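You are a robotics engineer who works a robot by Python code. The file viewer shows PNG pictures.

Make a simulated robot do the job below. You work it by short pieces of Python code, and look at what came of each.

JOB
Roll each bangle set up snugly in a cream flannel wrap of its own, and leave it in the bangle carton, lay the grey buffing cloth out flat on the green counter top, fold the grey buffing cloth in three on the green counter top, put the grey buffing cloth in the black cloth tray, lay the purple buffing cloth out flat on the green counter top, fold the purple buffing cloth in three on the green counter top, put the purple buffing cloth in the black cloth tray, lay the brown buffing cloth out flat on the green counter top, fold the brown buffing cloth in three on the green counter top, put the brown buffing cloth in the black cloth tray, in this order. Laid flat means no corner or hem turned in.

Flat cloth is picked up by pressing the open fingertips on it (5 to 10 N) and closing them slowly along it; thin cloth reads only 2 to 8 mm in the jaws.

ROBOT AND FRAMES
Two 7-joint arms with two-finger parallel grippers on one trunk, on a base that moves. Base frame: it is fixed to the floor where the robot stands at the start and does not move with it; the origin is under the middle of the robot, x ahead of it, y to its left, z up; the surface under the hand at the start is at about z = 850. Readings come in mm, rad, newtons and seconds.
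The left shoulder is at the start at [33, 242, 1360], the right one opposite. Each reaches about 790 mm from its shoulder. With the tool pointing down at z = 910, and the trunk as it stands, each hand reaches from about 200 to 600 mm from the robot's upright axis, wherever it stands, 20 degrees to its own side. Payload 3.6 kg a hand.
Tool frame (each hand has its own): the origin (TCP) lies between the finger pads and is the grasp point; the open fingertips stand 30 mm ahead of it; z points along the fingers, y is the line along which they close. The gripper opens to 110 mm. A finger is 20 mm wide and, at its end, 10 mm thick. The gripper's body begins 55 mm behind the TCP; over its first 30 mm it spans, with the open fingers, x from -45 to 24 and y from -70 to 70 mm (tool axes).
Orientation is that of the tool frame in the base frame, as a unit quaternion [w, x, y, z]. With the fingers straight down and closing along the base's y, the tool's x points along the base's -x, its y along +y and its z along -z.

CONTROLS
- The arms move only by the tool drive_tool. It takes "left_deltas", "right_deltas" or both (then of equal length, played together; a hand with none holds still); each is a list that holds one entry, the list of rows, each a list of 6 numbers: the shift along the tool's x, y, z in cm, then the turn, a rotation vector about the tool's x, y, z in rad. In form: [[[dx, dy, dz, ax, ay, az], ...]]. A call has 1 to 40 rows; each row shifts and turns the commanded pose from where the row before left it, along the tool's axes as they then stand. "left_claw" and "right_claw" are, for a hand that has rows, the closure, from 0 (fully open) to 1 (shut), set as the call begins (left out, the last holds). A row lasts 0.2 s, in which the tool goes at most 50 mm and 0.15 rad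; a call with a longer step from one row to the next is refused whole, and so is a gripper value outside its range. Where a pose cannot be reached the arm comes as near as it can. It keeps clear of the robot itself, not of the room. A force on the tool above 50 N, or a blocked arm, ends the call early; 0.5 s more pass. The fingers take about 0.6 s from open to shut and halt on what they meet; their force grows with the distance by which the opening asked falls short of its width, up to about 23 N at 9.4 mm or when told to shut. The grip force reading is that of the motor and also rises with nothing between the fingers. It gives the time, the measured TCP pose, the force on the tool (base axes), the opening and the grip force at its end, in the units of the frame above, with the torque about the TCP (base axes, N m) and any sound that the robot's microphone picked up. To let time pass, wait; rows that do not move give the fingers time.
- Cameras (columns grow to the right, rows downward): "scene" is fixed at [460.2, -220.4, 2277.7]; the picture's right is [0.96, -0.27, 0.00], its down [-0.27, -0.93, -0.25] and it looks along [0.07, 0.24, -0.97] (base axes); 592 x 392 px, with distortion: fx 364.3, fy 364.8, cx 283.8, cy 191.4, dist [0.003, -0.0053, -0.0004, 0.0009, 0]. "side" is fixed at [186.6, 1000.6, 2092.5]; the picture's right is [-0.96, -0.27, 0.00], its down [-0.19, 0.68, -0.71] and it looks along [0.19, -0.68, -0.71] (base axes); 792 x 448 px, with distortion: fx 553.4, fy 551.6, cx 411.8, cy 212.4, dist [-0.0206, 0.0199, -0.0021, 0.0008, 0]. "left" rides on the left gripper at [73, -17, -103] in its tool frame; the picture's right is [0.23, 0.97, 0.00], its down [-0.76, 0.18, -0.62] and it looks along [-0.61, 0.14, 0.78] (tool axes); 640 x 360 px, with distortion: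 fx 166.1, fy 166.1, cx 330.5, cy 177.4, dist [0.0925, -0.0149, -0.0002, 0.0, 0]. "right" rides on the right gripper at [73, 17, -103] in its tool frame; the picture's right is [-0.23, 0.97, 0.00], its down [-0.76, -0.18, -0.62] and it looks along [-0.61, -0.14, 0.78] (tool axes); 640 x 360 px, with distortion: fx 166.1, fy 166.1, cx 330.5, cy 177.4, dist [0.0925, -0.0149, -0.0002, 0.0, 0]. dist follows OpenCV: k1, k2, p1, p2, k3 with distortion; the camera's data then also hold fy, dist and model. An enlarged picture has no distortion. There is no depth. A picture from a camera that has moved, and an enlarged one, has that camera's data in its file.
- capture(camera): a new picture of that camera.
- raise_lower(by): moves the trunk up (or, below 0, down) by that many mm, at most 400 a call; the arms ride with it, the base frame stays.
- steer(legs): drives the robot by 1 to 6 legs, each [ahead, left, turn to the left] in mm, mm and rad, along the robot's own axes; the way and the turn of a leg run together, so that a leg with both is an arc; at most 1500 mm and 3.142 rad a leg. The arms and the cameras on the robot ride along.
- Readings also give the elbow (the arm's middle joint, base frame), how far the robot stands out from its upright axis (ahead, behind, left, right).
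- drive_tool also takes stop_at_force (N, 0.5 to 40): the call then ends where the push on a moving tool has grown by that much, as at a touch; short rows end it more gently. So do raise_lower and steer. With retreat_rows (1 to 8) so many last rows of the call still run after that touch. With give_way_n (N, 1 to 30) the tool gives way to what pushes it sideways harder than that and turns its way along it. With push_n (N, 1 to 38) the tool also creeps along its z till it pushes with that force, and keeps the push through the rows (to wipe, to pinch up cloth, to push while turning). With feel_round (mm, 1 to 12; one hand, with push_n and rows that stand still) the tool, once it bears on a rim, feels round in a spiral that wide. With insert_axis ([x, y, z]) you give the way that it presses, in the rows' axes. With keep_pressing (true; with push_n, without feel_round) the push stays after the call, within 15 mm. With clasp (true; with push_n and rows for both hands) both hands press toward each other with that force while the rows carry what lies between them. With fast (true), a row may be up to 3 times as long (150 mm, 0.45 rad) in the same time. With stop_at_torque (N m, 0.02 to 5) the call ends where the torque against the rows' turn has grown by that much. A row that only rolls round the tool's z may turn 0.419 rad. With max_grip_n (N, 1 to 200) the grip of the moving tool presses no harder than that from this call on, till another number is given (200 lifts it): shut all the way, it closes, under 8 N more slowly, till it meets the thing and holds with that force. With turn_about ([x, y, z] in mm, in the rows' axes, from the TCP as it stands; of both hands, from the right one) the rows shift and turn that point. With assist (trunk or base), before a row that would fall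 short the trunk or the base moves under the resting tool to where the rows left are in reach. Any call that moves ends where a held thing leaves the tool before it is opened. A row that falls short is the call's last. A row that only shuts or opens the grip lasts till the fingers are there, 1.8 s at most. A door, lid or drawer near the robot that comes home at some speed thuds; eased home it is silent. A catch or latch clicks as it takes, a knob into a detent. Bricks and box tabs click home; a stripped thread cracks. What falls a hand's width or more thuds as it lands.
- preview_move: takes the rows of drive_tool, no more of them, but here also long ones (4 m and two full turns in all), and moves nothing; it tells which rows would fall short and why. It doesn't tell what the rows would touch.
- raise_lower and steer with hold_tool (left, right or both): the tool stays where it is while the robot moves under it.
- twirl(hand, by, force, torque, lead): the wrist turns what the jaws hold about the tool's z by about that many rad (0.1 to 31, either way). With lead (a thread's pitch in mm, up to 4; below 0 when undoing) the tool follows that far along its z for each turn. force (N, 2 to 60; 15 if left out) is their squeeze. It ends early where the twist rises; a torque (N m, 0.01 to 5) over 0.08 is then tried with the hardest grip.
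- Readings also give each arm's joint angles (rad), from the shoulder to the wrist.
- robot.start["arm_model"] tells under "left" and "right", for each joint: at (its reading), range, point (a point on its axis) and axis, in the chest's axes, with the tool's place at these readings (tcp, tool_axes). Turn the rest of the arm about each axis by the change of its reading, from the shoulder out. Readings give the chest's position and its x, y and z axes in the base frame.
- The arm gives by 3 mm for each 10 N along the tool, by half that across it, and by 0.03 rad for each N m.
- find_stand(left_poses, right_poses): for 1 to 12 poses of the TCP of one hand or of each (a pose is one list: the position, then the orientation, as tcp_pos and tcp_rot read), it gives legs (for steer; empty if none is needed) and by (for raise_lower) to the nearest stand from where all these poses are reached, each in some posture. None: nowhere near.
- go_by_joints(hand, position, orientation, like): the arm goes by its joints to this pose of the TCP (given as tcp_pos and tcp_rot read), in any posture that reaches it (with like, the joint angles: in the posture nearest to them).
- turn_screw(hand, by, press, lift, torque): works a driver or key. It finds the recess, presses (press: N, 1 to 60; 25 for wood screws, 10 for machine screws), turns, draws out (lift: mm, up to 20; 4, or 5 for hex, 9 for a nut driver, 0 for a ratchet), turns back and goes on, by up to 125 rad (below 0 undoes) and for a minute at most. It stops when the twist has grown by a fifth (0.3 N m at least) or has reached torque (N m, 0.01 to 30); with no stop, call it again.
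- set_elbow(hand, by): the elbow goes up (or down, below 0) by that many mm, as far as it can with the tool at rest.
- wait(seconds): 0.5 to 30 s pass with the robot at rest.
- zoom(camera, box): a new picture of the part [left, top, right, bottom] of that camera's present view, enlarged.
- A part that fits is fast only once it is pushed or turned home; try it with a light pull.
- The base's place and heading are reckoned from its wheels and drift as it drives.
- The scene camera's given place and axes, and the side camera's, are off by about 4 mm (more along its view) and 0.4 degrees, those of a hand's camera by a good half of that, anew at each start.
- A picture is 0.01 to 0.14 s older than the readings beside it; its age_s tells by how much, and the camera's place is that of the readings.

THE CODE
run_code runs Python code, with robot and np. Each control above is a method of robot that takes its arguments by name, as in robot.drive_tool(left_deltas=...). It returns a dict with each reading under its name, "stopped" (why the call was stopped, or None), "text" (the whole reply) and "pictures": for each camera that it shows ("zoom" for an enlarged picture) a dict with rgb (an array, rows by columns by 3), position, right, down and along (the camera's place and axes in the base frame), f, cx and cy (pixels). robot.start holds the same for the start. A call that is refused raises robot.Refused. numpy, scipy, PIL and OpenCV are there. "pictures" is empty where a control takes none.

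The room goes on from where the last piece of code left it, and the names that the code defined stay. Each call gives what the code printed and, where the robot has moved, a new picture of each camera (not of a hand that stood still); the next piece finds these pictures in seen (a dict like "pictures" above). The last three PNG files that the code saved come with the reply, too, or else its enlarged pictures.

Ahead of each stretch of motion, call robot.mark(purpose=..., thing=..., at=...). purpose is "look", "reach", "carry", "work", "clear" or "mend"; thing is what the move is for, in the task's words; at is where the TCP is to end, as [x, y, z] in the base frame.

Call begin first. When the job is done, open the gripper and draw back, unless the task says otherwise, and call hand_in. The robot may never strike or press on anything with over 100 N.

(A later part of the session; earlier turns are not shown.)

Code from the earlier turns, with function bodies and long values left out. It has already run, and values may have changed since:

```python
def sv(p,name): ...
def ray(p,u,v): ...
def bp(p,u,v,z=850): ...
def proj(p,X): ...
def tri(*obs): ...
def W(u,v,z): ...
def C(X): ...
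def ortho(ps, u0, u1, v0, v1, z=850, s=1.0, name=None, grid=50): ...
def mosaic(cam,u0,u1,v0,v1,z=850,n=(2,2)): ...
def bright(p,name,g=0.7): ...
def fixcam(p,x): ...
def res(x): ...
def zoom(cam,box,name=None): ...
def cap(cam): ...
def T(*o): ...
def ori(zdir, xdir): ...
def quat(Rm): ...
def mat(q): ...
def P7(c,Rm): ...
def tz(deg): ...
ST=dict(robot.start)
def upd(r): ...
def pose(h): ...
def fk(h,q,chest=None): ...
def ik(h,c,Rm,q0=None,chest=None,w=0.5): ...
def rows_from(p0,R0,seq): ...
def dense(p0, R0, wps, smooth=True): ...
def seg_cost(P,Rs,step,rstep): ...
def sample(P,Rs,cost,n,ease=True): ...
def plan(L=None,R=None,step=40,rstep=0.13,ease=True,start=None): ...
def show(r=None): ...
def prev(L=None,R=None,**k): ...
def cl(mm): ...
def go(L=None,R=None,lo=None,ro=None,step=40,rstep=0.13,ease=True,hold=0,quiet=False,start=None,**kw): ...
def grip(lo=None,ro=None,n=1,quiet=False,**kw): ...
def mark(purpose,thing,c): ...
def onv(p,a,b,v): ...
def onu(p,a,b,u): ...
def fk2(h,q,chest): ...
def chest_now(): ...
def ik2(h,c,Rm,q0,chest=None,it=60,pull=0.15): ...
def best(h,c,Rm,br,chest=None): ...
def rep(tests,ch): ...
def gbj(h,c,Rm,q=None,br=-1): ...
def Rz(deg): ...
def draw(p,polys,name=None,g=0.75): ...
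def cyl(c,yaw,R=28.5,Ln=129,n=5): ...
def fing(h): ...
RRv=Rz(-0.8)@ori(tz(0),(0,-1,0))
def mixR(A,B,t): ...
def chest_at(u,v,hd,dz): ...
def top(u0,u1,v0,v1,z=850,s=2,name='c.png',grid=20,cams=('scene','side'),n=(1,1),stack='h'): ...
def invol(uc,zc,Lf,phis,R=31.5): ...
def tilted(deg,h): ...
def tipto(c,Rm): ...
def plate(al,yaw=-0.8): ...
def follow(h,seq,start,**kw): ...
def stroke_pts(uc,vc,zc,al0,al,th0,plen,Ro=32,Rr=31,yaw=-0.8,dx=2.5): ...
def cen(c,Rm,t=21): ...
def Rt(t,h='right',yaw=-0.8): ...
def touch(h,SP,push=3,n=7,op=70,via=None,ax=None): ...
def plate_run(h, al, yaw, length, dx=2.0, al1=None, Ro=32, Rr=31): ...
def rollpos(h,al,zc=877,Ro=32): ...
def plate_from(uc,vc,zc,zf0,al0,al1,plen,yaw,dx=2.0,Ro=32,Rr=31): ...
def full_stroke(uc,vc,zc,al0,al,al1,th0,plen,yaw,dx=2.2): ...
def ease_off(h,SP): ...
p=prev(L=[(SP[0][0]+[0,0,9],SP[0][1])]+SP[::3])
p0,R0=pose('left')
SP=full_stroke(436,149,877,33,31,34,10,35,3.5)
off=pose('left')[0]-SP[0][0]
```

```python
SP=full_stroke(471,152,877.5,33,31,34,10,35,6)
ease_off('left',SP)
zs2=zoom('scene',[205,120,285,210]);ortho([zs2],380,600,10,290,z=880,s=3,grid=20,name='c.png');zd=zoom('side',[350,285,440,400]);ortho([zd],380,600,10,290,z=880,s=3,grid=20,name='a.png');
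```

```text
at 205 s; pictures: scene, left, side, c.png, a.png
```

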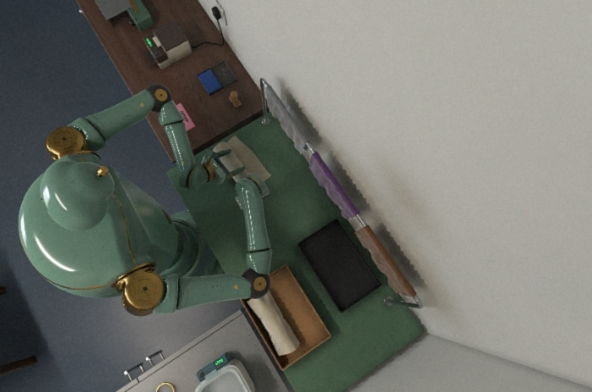

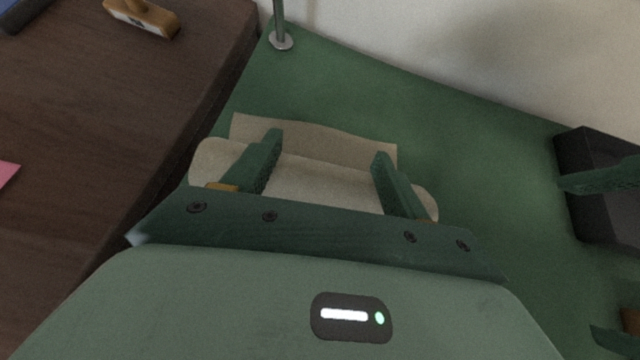

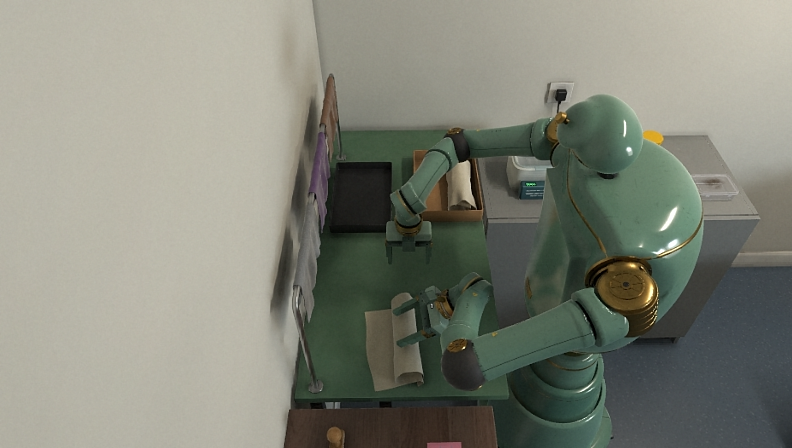

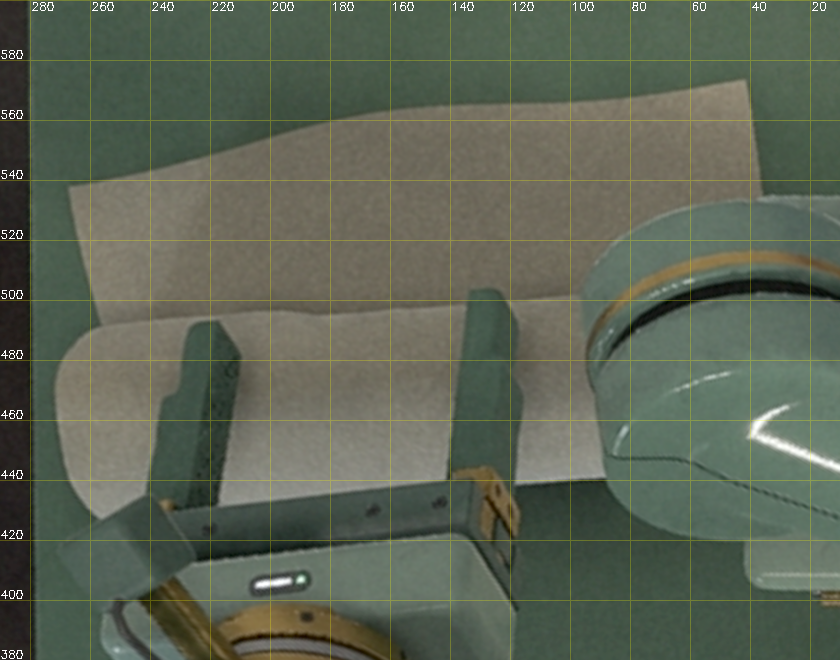

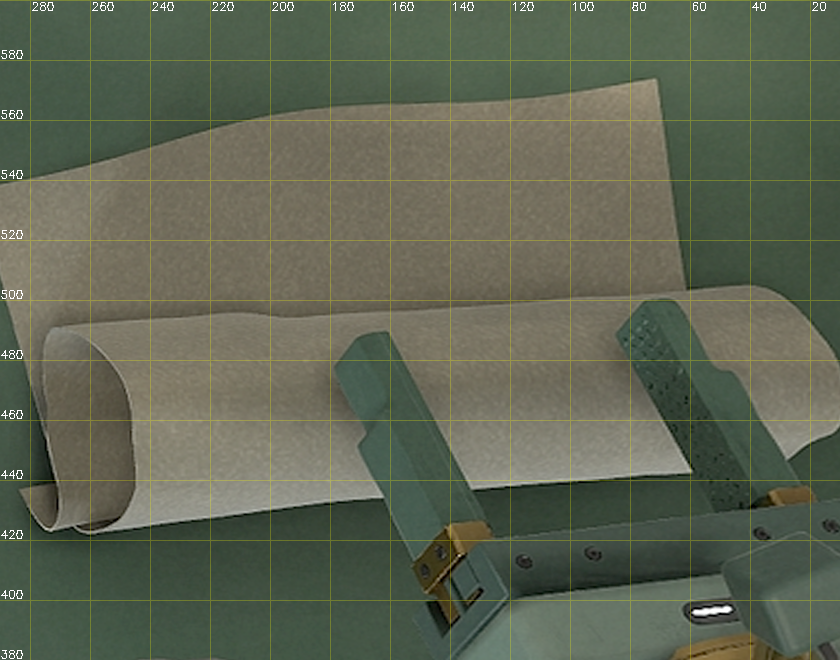

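```python
SP=full_stroke(464,151,877.5,33,31,34,10,35,5)
mark('work','green bangle set in its wrap',SP[-1][0])
touch('left',SP,push=5,n=6,op=80,ax=[-0.84,0,0.54])
off=pose('left')[0]-SP[0][0]
if abs(off[2])<4.5:
    r=follow('left',SP[1:],SP[0],push_n=5,insert_axis=[-1,0,0]);uc,zf=rollpos('left',34,877.5);print('offset',pose('left')[0]-SP[-1][0],uc,zf)
    SP=full_stroke(uc-4,154,877.5,33,31,34,10,25,5)
    ease_off('left',SP)
zs2=zoom('scene',[205,120,285,210]);ortho([zs2],400,600,10,290,z=880,s=3,grid=20,name='c.png');zd=zoom('side',[350,285,440,400]);ortho([zd],400,600,10,290,z=880,s=3,grid=20,name='a.png');
```

```text
l: p[450.6 149.8 932.7] z[ 84.   8. -54.] x[54.  4. 84.] F[ 0.3 -0.2  5.3] open 79.7 g 0.1 q[  78.   17. -121.  114.   46. -117.  -19.]
 r: p[455.2 -44.9 985.8] z[  -0.    0. -100.] x[  -1. -100.   -0.] F[-0.1 -0.1  0.1] open 88.0 g 0.1 q[  68.   30.  -72.  102.  109. -121.   18.]
 t 207.0 stopped: None chest [  39.9   79.1 1271.5]
  | left joints allow a turn about the tool's z of: [2.967, -5.061]
offset [-0.5 -0.1 -0.2]
 l: p[533.2 156.8 898.1] z[ 83.   7. -56.] x[56.  5. 83.] F[ 0.6 -0.5  5.8] open 79.8 g 0.1 q[  80.   15. -124.   95.   38.  -91.  -30.]
 r: p[455.  -44.8 986. ] z[  -0.    0. -100.] x[  -1. -100.   -0.] F[ 0.1 -0.   0. ] open 88.0 g 0.1 q[  68.   30.  -72.  102.  109. -121.   18.]
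 t 211.8 stopped: None chest [  39.7   79.1 1271.5]
  | left joints allow a turn about the tool's z of: [2.793, -5.061]
offset [ -7.4  -0.9 -10.6] 488.6098613831373 -25.42875268812426
at 215 s; pictures: scene, left, side, c.png, a.png
```

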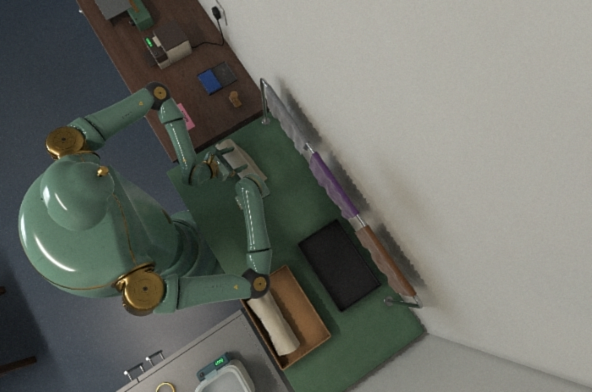

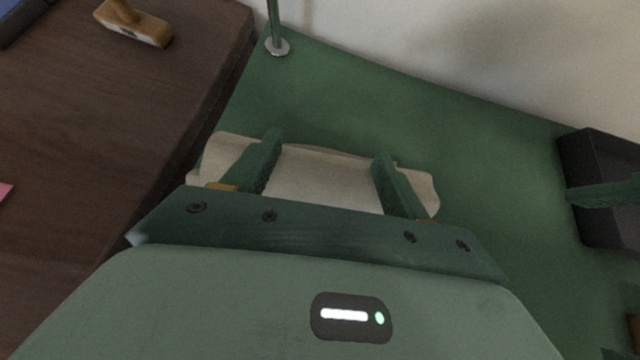

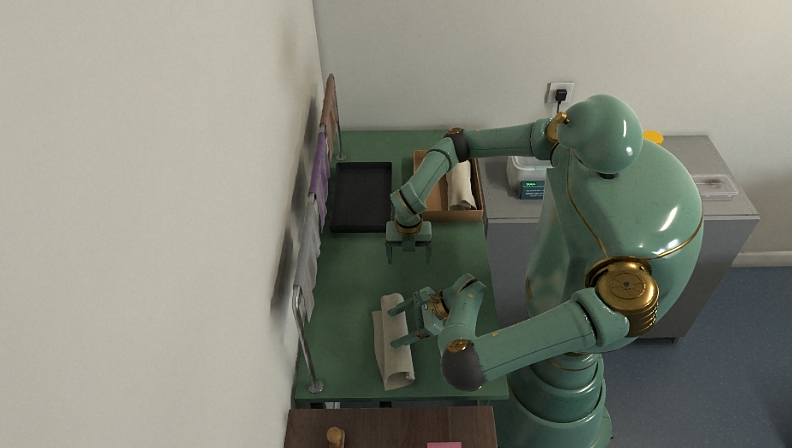

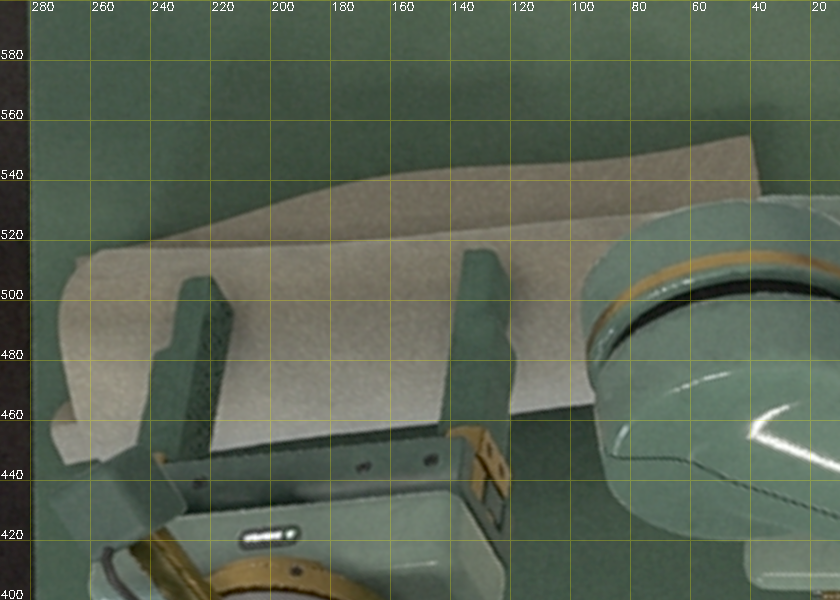

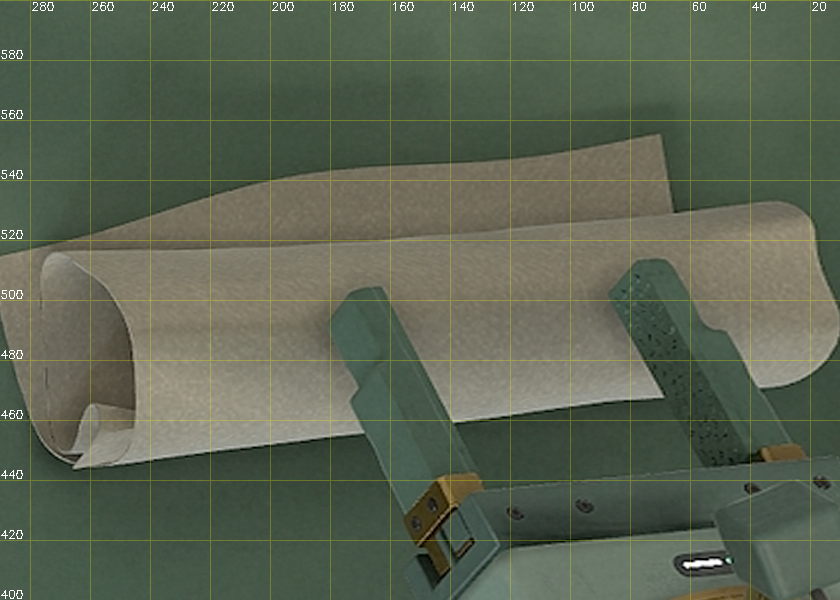

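```python
SP=full_stroke(487.5,153,877.5,33,31,32,10,23,6)
mark('work','green bangle set in its wrap',SP[-1][0])
touch('left',SP,push=5,n=6,op=80,ax=[-0.84,0,0.54])
off=pose('left')[0]-SP[0][0]
if abs(off[2])<4.5:
    r=follow('left',SP[1:],SP[0],push_n=5,insert_axis=[-1,0,0]);uc,zf=rollpos('left',32,877.5);print('offset',pose('left')[0]-SP[-1][0],uc,zf)
zR=zoom('right',[240,110,400,215],'b.png');zd=zoom('side',[350,285,440,400]);ortho([zd],400,600,10,290,z=880,s=3,grid=20,name='a.png');
```

```text
l: p[474.7 152.5 932.4] z[ 84.   9. -54.] x[54.  5. 84.] F[0.5 0.1 4.7] open 79.7 g 0.0 q[  79.   17. -121.  110.   45. -111.  -21.]
 r: p[455.2 -44.9 985.8] z[  -0.    0. -100.] x[  -1. -100.   -0.] F[ 0.2 -0.2  0.1] open 88.0 g 0.0 q[  68.   30.  -72.  102.  109. -121.   18.]
 t 217.1 stopped: None chest [  39.8   79.1 1271.8]
  | left joints allow a turn about the tool's z of: [2.967, -5.061]
offset [ 0.   0.8 -0.5]
 l: p[536.8 158.1 911.8] z[ 85.   9. -53.] x[52.  5. 85.] F[ 1.3  0.5 10.6] open 79.8 g 0.0 q[  81.   15. -123.   96.   38.  -94.  -29.]
 r: p[454.9 -44.9 985.9] z[  -0.    0. -100.] x[  -1. -100.   -0.] F[ 0.1 -0.1  0.1] open 88.0 g 0.0 q[  68.   30.  -72.  102.  109. -121.   18.]
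 t 220.7 stopped: None chest [  39.6   79.  1271.9]
  | left joints allow a turn about the tool's z of: [2.793, -5.061]
offset [-2.9 -0.4 -4.2] 512.3977860952936 -2.4872091420892346
at 221 s; pictures: scene, left, side, b.png, a.png
```

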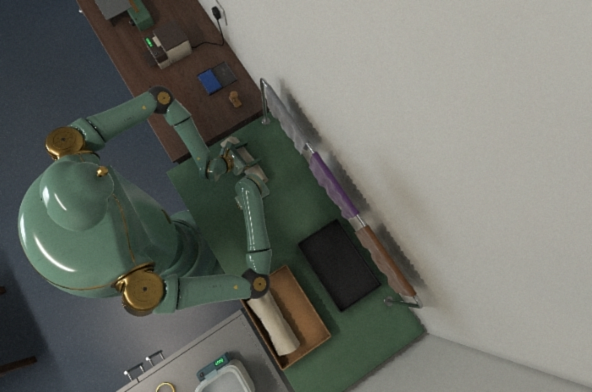

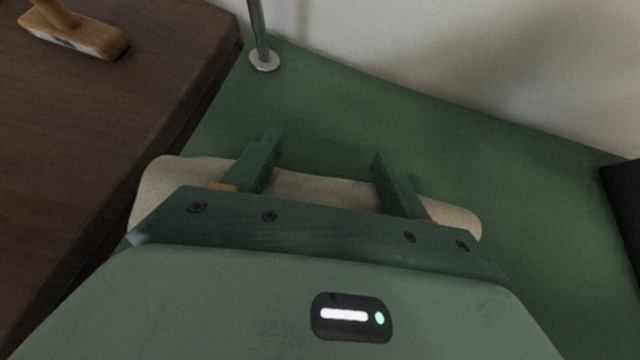

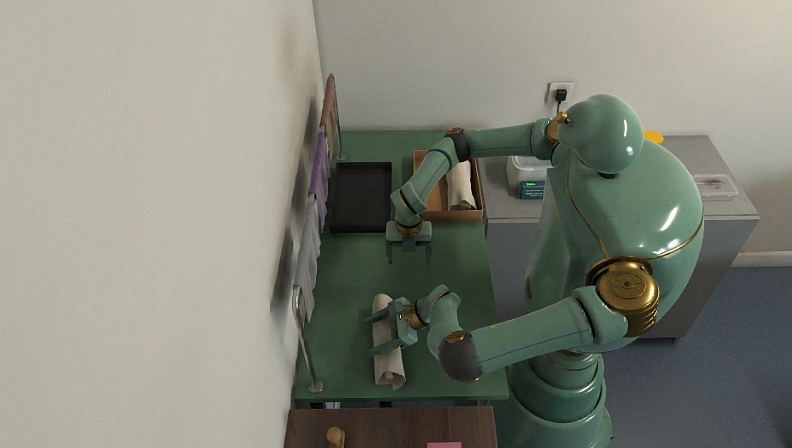

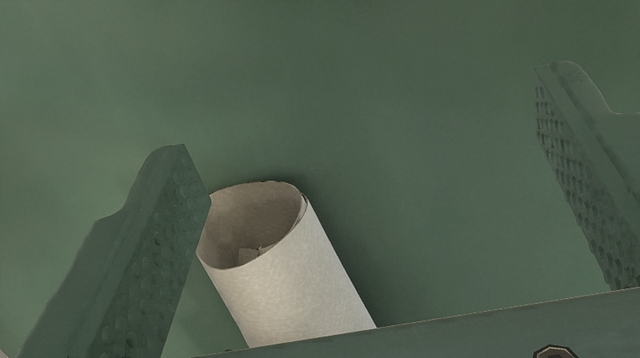

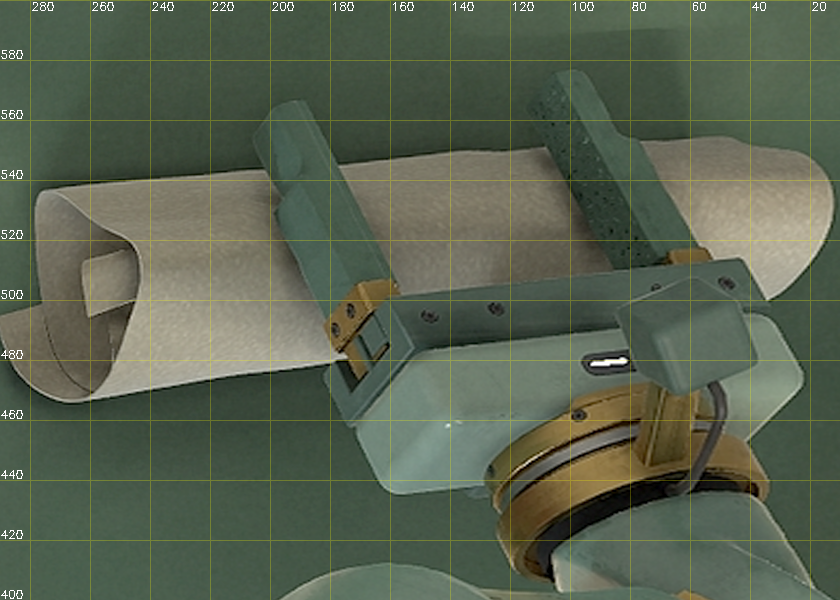

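```python
p0,R0=pose('left')
mark('reach','rolled green bangle set',(512,146,895))
go(L=[(p0+np.array([0.15,0,1.])*7,R0)],step=2,ease=False,quiet=True)
RLr=ori((1,-0.6,-0.15),(0,0,1));Rv=Rt(8,yaw=5.5)
L=[(p0+[0,10,45],R0),((535,260,1030),mixR(R0,RLr,.55)),((560,330,1060),RLr),((565,332,1062),RLr)]
R=[((456,-43,986),RRv),((470,0,985),mixR(RRv,Rv,.3)),((495,100,968),mixR(RRv,Rv,.8)),((502,146,958),Rv)]
p=prev(L=L,R=R)
if 'every row' in p['text']: r=go(L=L,R=R,lo=40,ro=88,step=32)
pr_=cap('right');zR=zoom('right',[230,10,430,220],'b.png');ortho([pr_,zR],440,580,30,290,z=880,s=3.5,grid=10,name='a.png');zL=zoom('left',[320,80,640,300],'c.png')
```

```text
n [10, 10] every row is in reach
 l: p[ 564.7  332.9 1061. ] z[ 85. -51. -13.] x[11. -6. 99.] F[-0.1  0.1  0.4] open 39.8 g 0.0 q[  88.   65. -117.  107.  -58.  -33.  -23.]
 r: p[500.8 146.4 957.8] z[ 14.   1. -99.] x[  10. -100.    0.] F[ 0.2 -0.3  0.2] open 88.0 g 0.0 q[  68.   -5.  -75.   68.   88. -111.    7.]
 t 225.3 stopped: None chest [  40.    79.3 1271.4]
  | left joints allow a turn about the tool's z of: [2.793, -6.283]
  | right joints allow a turn about the tool's z of: [2.967, -2.967]
at 225 s; pictures: scene, right, left, side, b.png, a.png, c.png
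```

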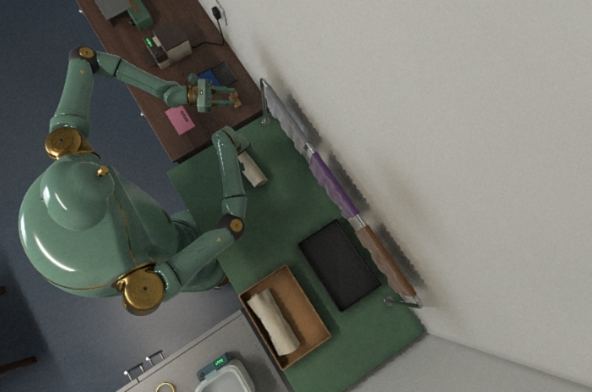

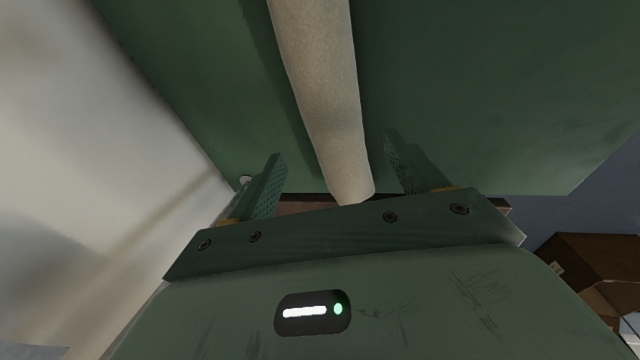

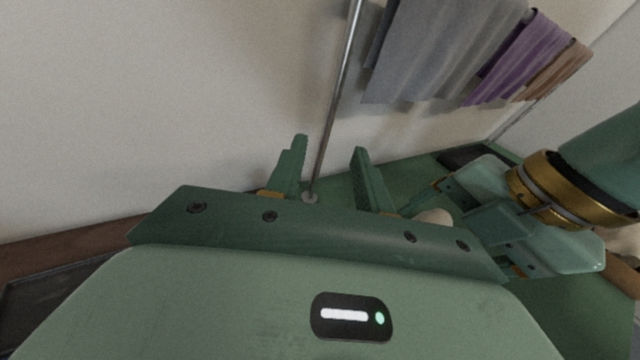

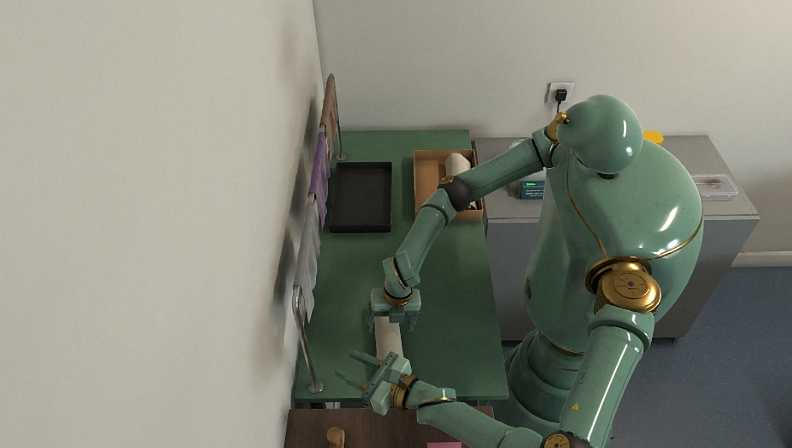

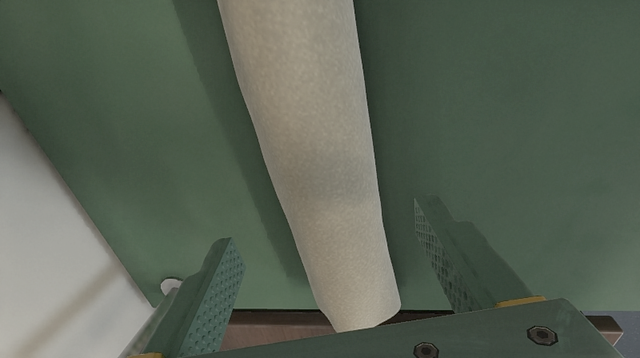

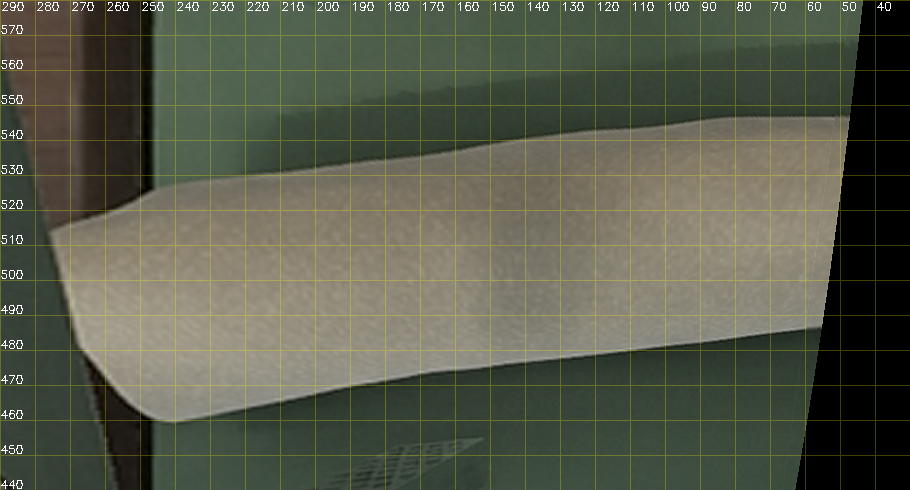

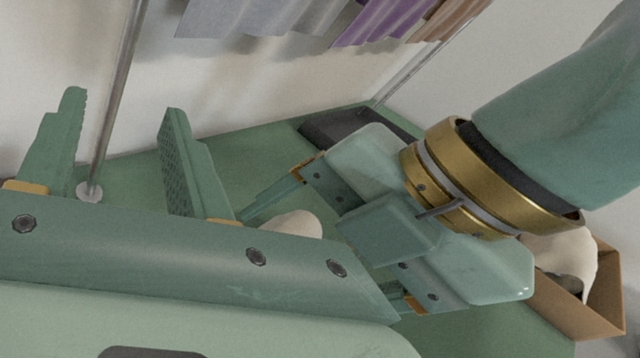

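```python
Rv=Rt(8,yaw=6.5);zg=C(Rv[:,2]);c=np.array([507.5,146,878.])
r=go(R=[(c-zg*48,Rv)],step=18,quiet=True)
r=go(R=[(c-zg*15,Rv)],step=8,stop_at_force=4,quiet=True)
r=grip(ro=0,n=2,max_grip_n=15)
R=[(c-zg*45,Rv),((490,110,965),Rt(4,yaw=5)),((445,-120,980),Rt(0,yaw=2)),((405,-330,980),Rt(4,yaw=0)),((390,-430,968),Rt(10,yaw=0)),((388,-440,955),Rt(12,yaw=0))]
p=prev(R=R+[((370,-440,902),Rt(4,yaw=0))],step=34)
if 'every row' in p['text'] and ST['right_opening']>55:
    mark('carry','rolled green bangle set',(370,-440,902))
    r=go(R=R,step=34)
zd=zoom('side',[400,135,500,235],'c.png');zc=zoom('scene',[232,255,340,378],'b.png')
pr_=cap('right');ortho([pr_],200,480,-620,-270,z=900,s=2.5,grid=20,name='a.png');
```

```text
l: p[ 564.6  333.1 1061.3] z[ 85. -51. -13.] x[11. -6. 99.] F[-0.4  0.2  0.2] open 39.8 g 0.2 q[  88.   65. -117.  107.  -58.  -33.  -23.]
 r: p[505.3 145.7 892.7] z[ 13.   2. -99.] x[ 11. -99.  -0.] F[ 0.1 -0.1  0.1] open 60.3 g 13.2 q[ 63.  -7. -77.  58.  79. -99.  -4.]
 t 229.6 stopped: None chest [  39.8   79.7 1271.4]
  | right joints allow a turn about the tool's z of: [3.142, -2.793]
n [22] every row is in reach
 l: p[ 564.7  332.6 1061.3] z[ 85. -51. -13.] x[11. -6. 99.] F[-0.2  0.3  0.3] open 39.8 g 0.0 q[  88.   65. -117.  107.  -58.  -33.  -23.]
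 r: p[ 389.1 -440.8  954.6] z[ 21.  -0. -98.] x[   0. -100.    0.] F[-0.  -0.4 -1.7] open 59.5 g 13.7 q[ 37.  89. -56. 102.  98. -66. -57.]
 t 234.2 stopped: None chest [  39.9   79.1 1271.8]
  | right joints allow a turn about the tool's z of: [4.014, -1.92]
at 235 s; pictures: scene, right, side, c.png, b.png, a.png
```

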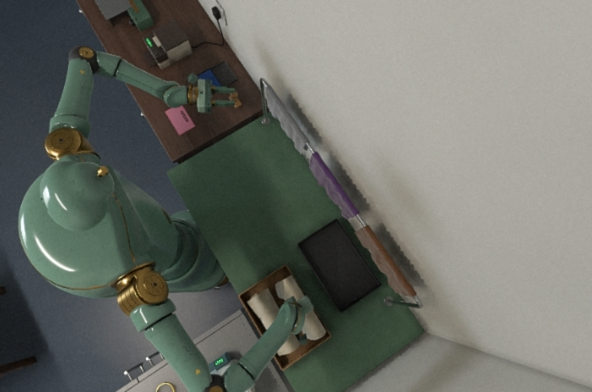

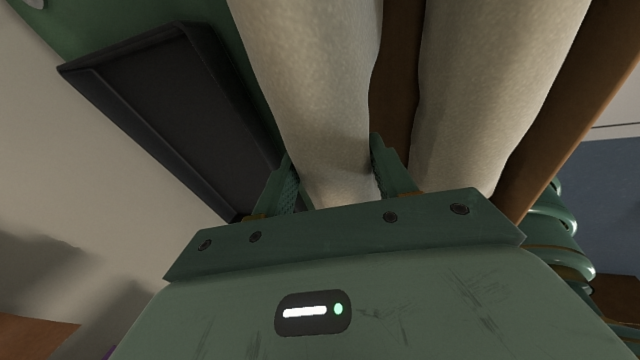

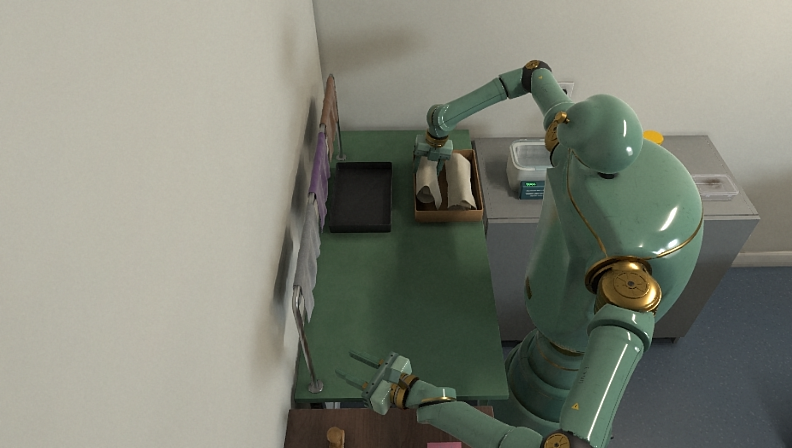

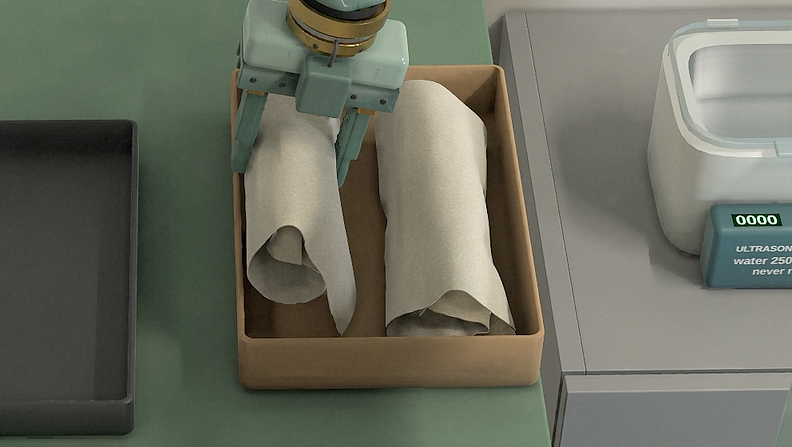

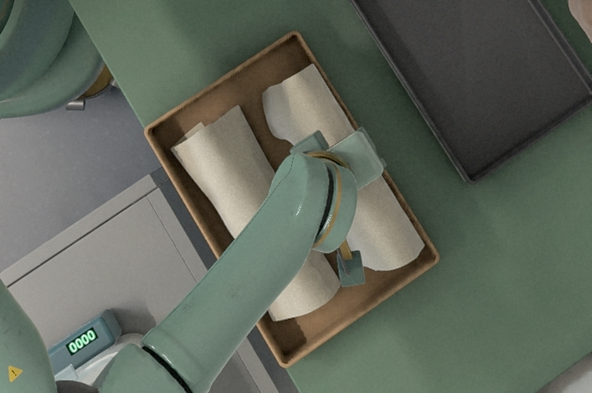

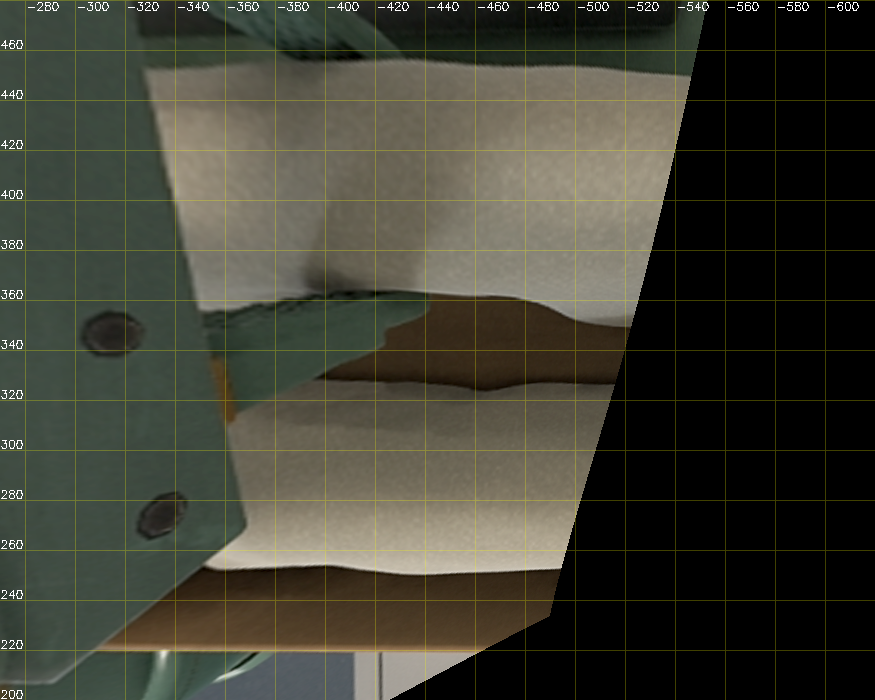

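```python
print([C(bp(zc,*a,940)) for a in[(313,64),(265,92),(424,250),(375,269)]])
ends=[C(bp(zc,*a,940))[1] for a in[(313,64),(424,250)]];dv=-435.5-np.mean(ends);print(dv)
v_=-440.8+float(np.clip(dv,-10,10))
R=[((390,v_,940),Rt(12,yaw=0)),((384,v_,928),Rt(12,yaw=0)),((377,v_,917),Rt(9,yaw=0)),((374,v_,909),Rt(5,yaw=0))]
r=go(R=R,step=7,quiet=True)
r=go(R=[((373,v_,898),Rt(2,yaw=0))],step=3,stop_at_force=4)
zd=zoom('side',[400,135,500,235],'c.png');zc=zoom('scene',[232,255,340,378],'b.png')
```

```text
[array([ 431.4, -329.2,  940. ]), array([ 369.9, -326.4,  940. ]), array([ 427.7, -558. ,  940. ]), array([ 372.5, -545.9,  940. ])]
8.130104421299336
 l: p[ 564.5  332.6 1061.3] z[ 85. -51. -13.] x[11. -6. 99.] F[-0.2  0.2  0.3] open 39.8 g 0.0 q[  88.   65. -117.  107.  -58.  -33.  -23.]
 r: p[ 374.2 -432.2  907.9] z[   7.    0. -100.] x[   0. -100.   -0.] F[ 0.3 -0.4 -1.2] open 59.5 g 13.6 q[ 36.  83. -58.  97.  98. -71. -55.]
 t 238.2 stopped: stopped in row 4 (right hand): the force on the tool changed by as much as was asked; the commanded pose now lies on the row's line, as far along as the tool got chest [  39.8   79.2 1271.8]
  | right joints allow a turn about the tool's z of: [3.84, -1.92]
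  | stopped in row 4 (right hand): the force on the tool changed by as much as was asked; the commanded pose now lies on the row's line, as far along as the tool got
at 238 s; pictures: scene, right, side, c.png, b.png
```

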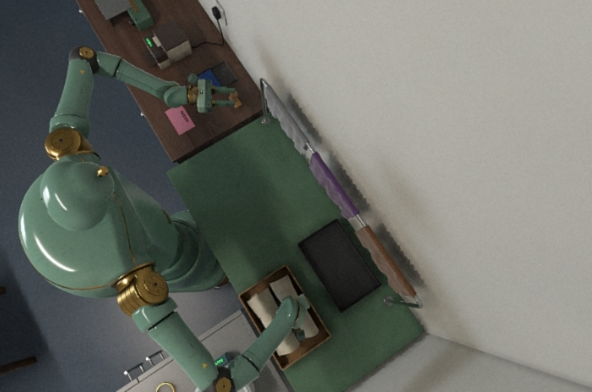

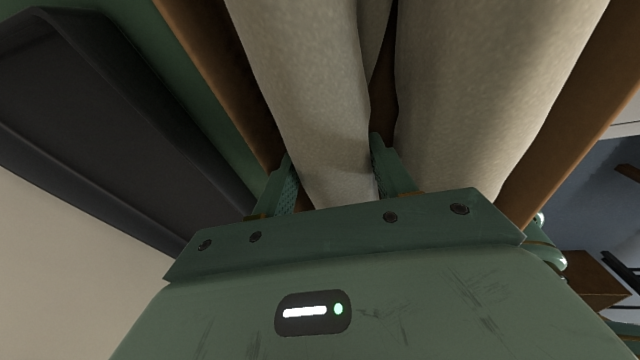

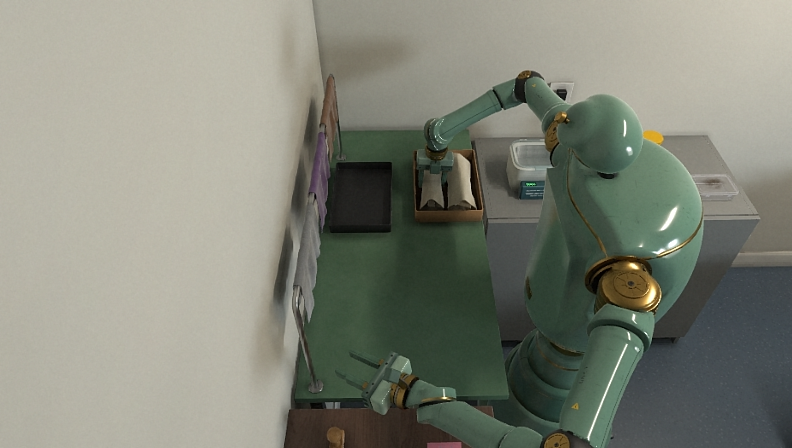

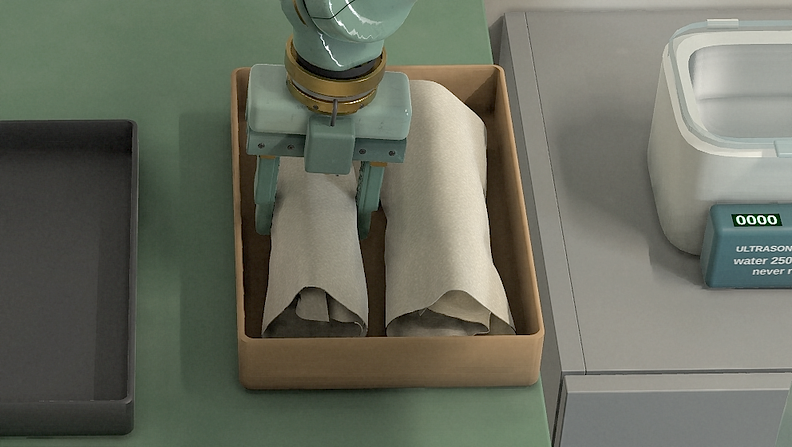

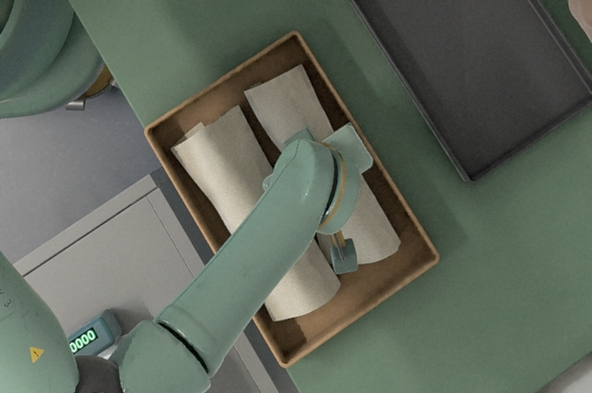

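```python
r=grip(ro=0,n=6,push_n=3)
mark('clear','rolled green bangle set',(450,-200,1040))
r=grip(ro=69,n=2,quiet=True)
p0,R0=pose('right')
RRr=ori((1,0.6,-0.15),(0,0,1))
R=[(p0+[-2,0,55],R0),((400,-370,1010),mixR(R0,RRr,.2)),((480,-200,1050),mixR(R0,RRr,.75)),((545,-95,1062),RRr)]
p=prev(R=R)
if 'every row' in p['text']: r=go(R=R,step=30)
zd=zoom('side',[400,135,500,235],'c.png');zc=zoom('scene',[232,255,340,378],'b.png');zR=zoom('right',[100,0,460,200],'a.png')
```

```text
l: p[ 564.6  332.8 1061.3] z[ 85. -51. -13.] x[11. -6. 99.] F[-0.3  0.2  0.2] open 39.8 g 0.1 q[  88.   65. -117.  107.  -58.  -33.  -23.]
 r: p[ 374.1 -431.7  907.4] z[   6.   -0. -100.] x[   0. -100.    0.] F[ 0.9 -0.8  1.7] open 59.5 g 13.5 q[ 36.  83. -58.  97.  99. -73. -55.]
 t 239.6 stopped: None chest [  39.8   79.3 1271.8]
  | right joints allow a turn about the tool's z of: [3.84, -1.92]
n [21] every row is in reach
 l: p[ 564.5  332.7 1061.4] z[ 85. -51. -13.] x[11. -6. 99.] F[-0.2  0.1  0.3] open 39.8 g 0.1 q[  88.   65. -117.  107.  -58.  -33.  -23.]
 r: p[ 545.2  -95.6 1063.3] z[ 85.  51. -13.] x[11.  7. 99.] F[ 0.3 -0.5 -0.1] open 69.5 g 0.1 q[ 45.  56. -65. 114. -18. -26. -87.]
 t 245.4 stopped: None chest [  39.7   79.2 1271.8]
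  | right joints allow a turn about the tool's z of: [5.76, -2.618]
at 245 s; pictures: scene, right, side, c.png, b.png, a.png
```

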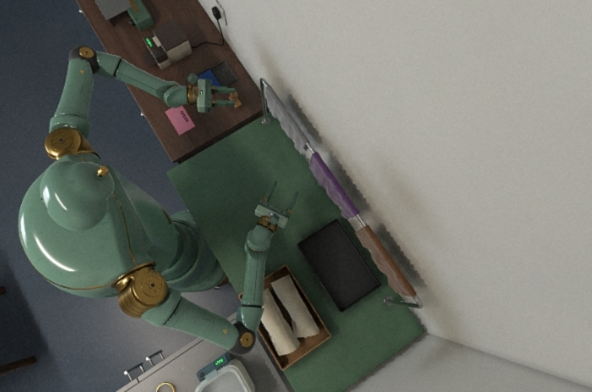

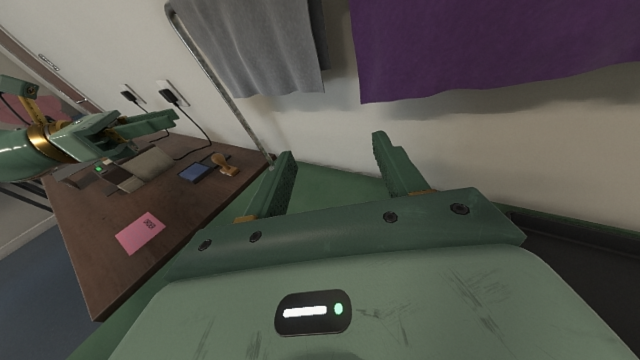

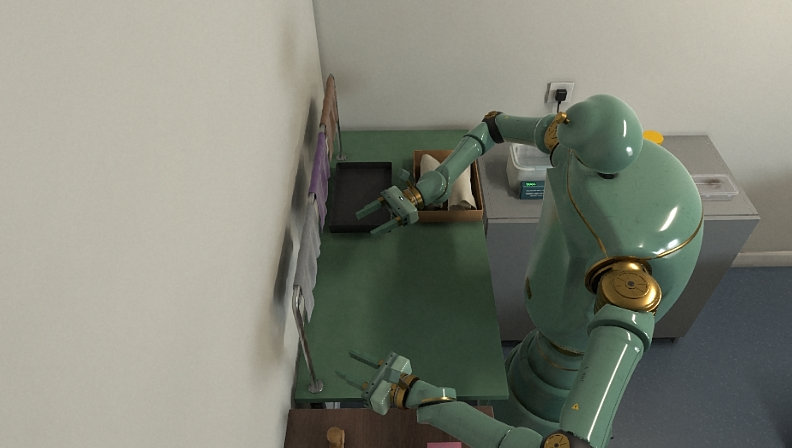

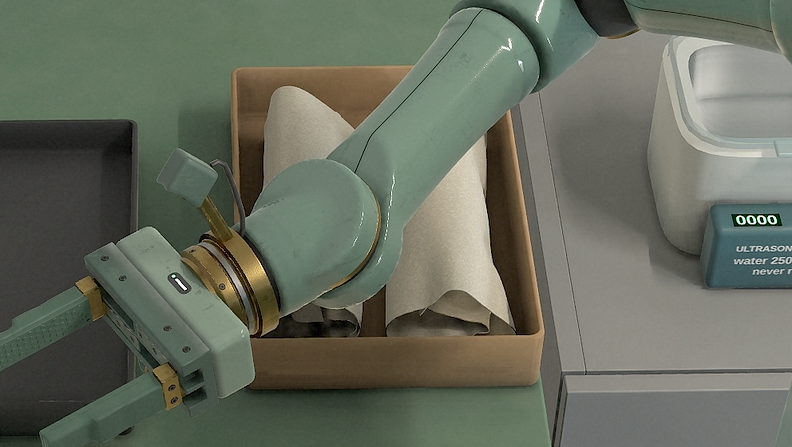

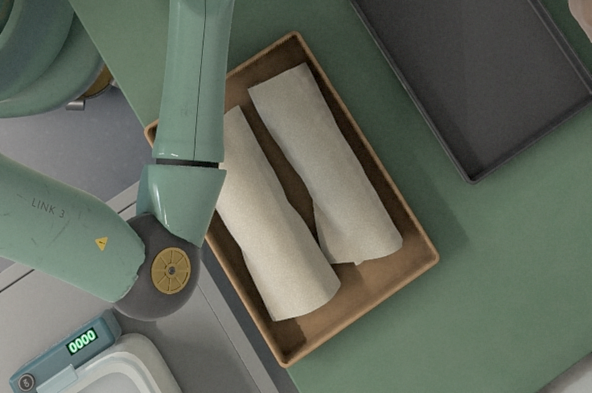

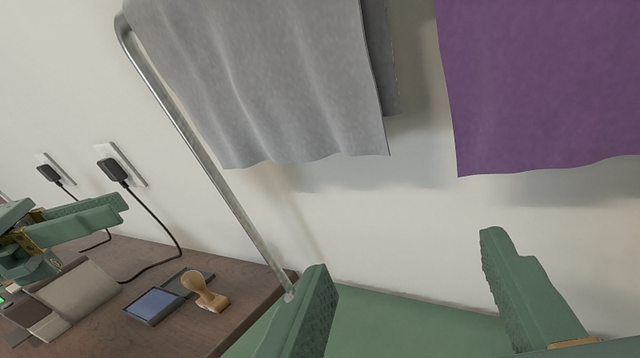

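```python
ortho([zc],215,455,-600,-270,z=885,s=3,grid=20,name='b.png')
zL=zoom('left',[320,0,600,130],'c.png')
zR=zoom('right',[160,0,400,130],'a.png')
zs3=zoom('scene',[255,75,345,195]);zs1=zoom('side',[280,180,340,330])
bright(zs3,'d.png')
```

```text
at 245 s; pictures: c.png, a.png, d.png
```

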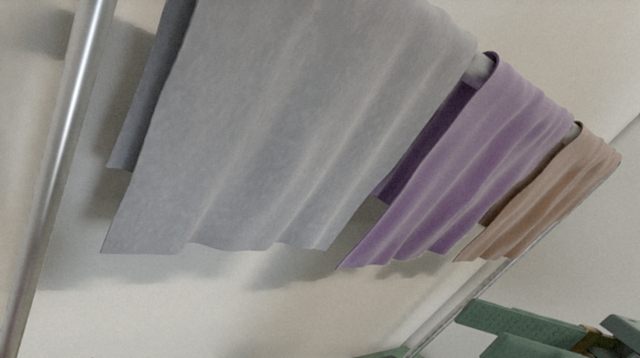

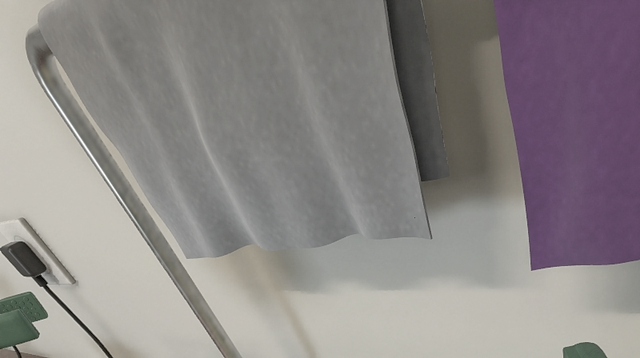

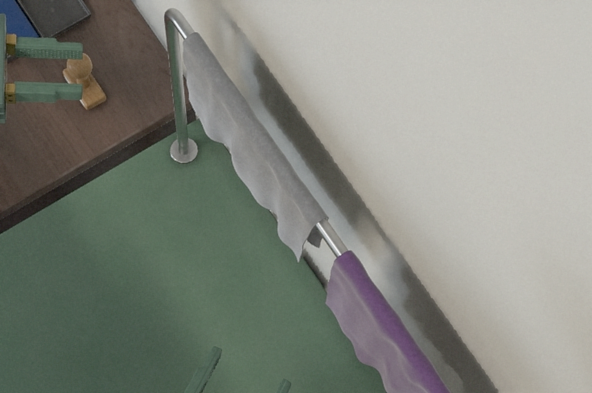

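```python
print('grey L',T((zL,100,253),(zR,188,258)),'grey R',T((zL,327,249),(zR,432,238)),T((zR,432,238),(zs3,299,263)))
print('purple L',T((zL,335,269),(zR,532,270)))
print('grey back R',T((zR,448,178),(zs3,318,248)))
print('grey back L',[onv(zL,107,167,v) for v in(222,228)])
print('purple back L',[onv(zL,372,195,v) for v in(-50,-56)],'brown back L',[onv(zL,478,222,v) for v in(-325,-330)])
print('post',[onu(zL,20,330,684),onu(zL,100,0,684)])
ortho([zc],215,455,-600,-270,z=885,s=3,grid=20,name='b.png');
```

```text
grey L (array([ 682. ,  215. , 1054.3]), [1.2, 1.2]) grey R (array([ 672.4,  -15.7, 1065.5]), [0.9, 0.9]) (array([ 678.8,   -5.7, 1063.3]), [4.7, 4.7])
purple L (array([ 676.6,  -64.3, 1046.7]), [2.0, 2.0])
grey back R (array([ 700.1,   -8.2, 1083.5]), [5.0, 5.0])
grey back L [array([ 692.4,  222. , 1096.5]), array([ 685.5,  228. , 1098.2])]
purple back L [array([ 683.3,  -50. , 1103.9]), array([ 685.8,  -56. , 1103.3])] brown back L [array([ 681., -325., 1094.]), array([ 682.3, -330. , 1093.6])]
post [array([ 684. ,  256. , 1005.5]), array([ 684. ,  258.7, 1152.5])]
at 245 s; pictures: b.png
```

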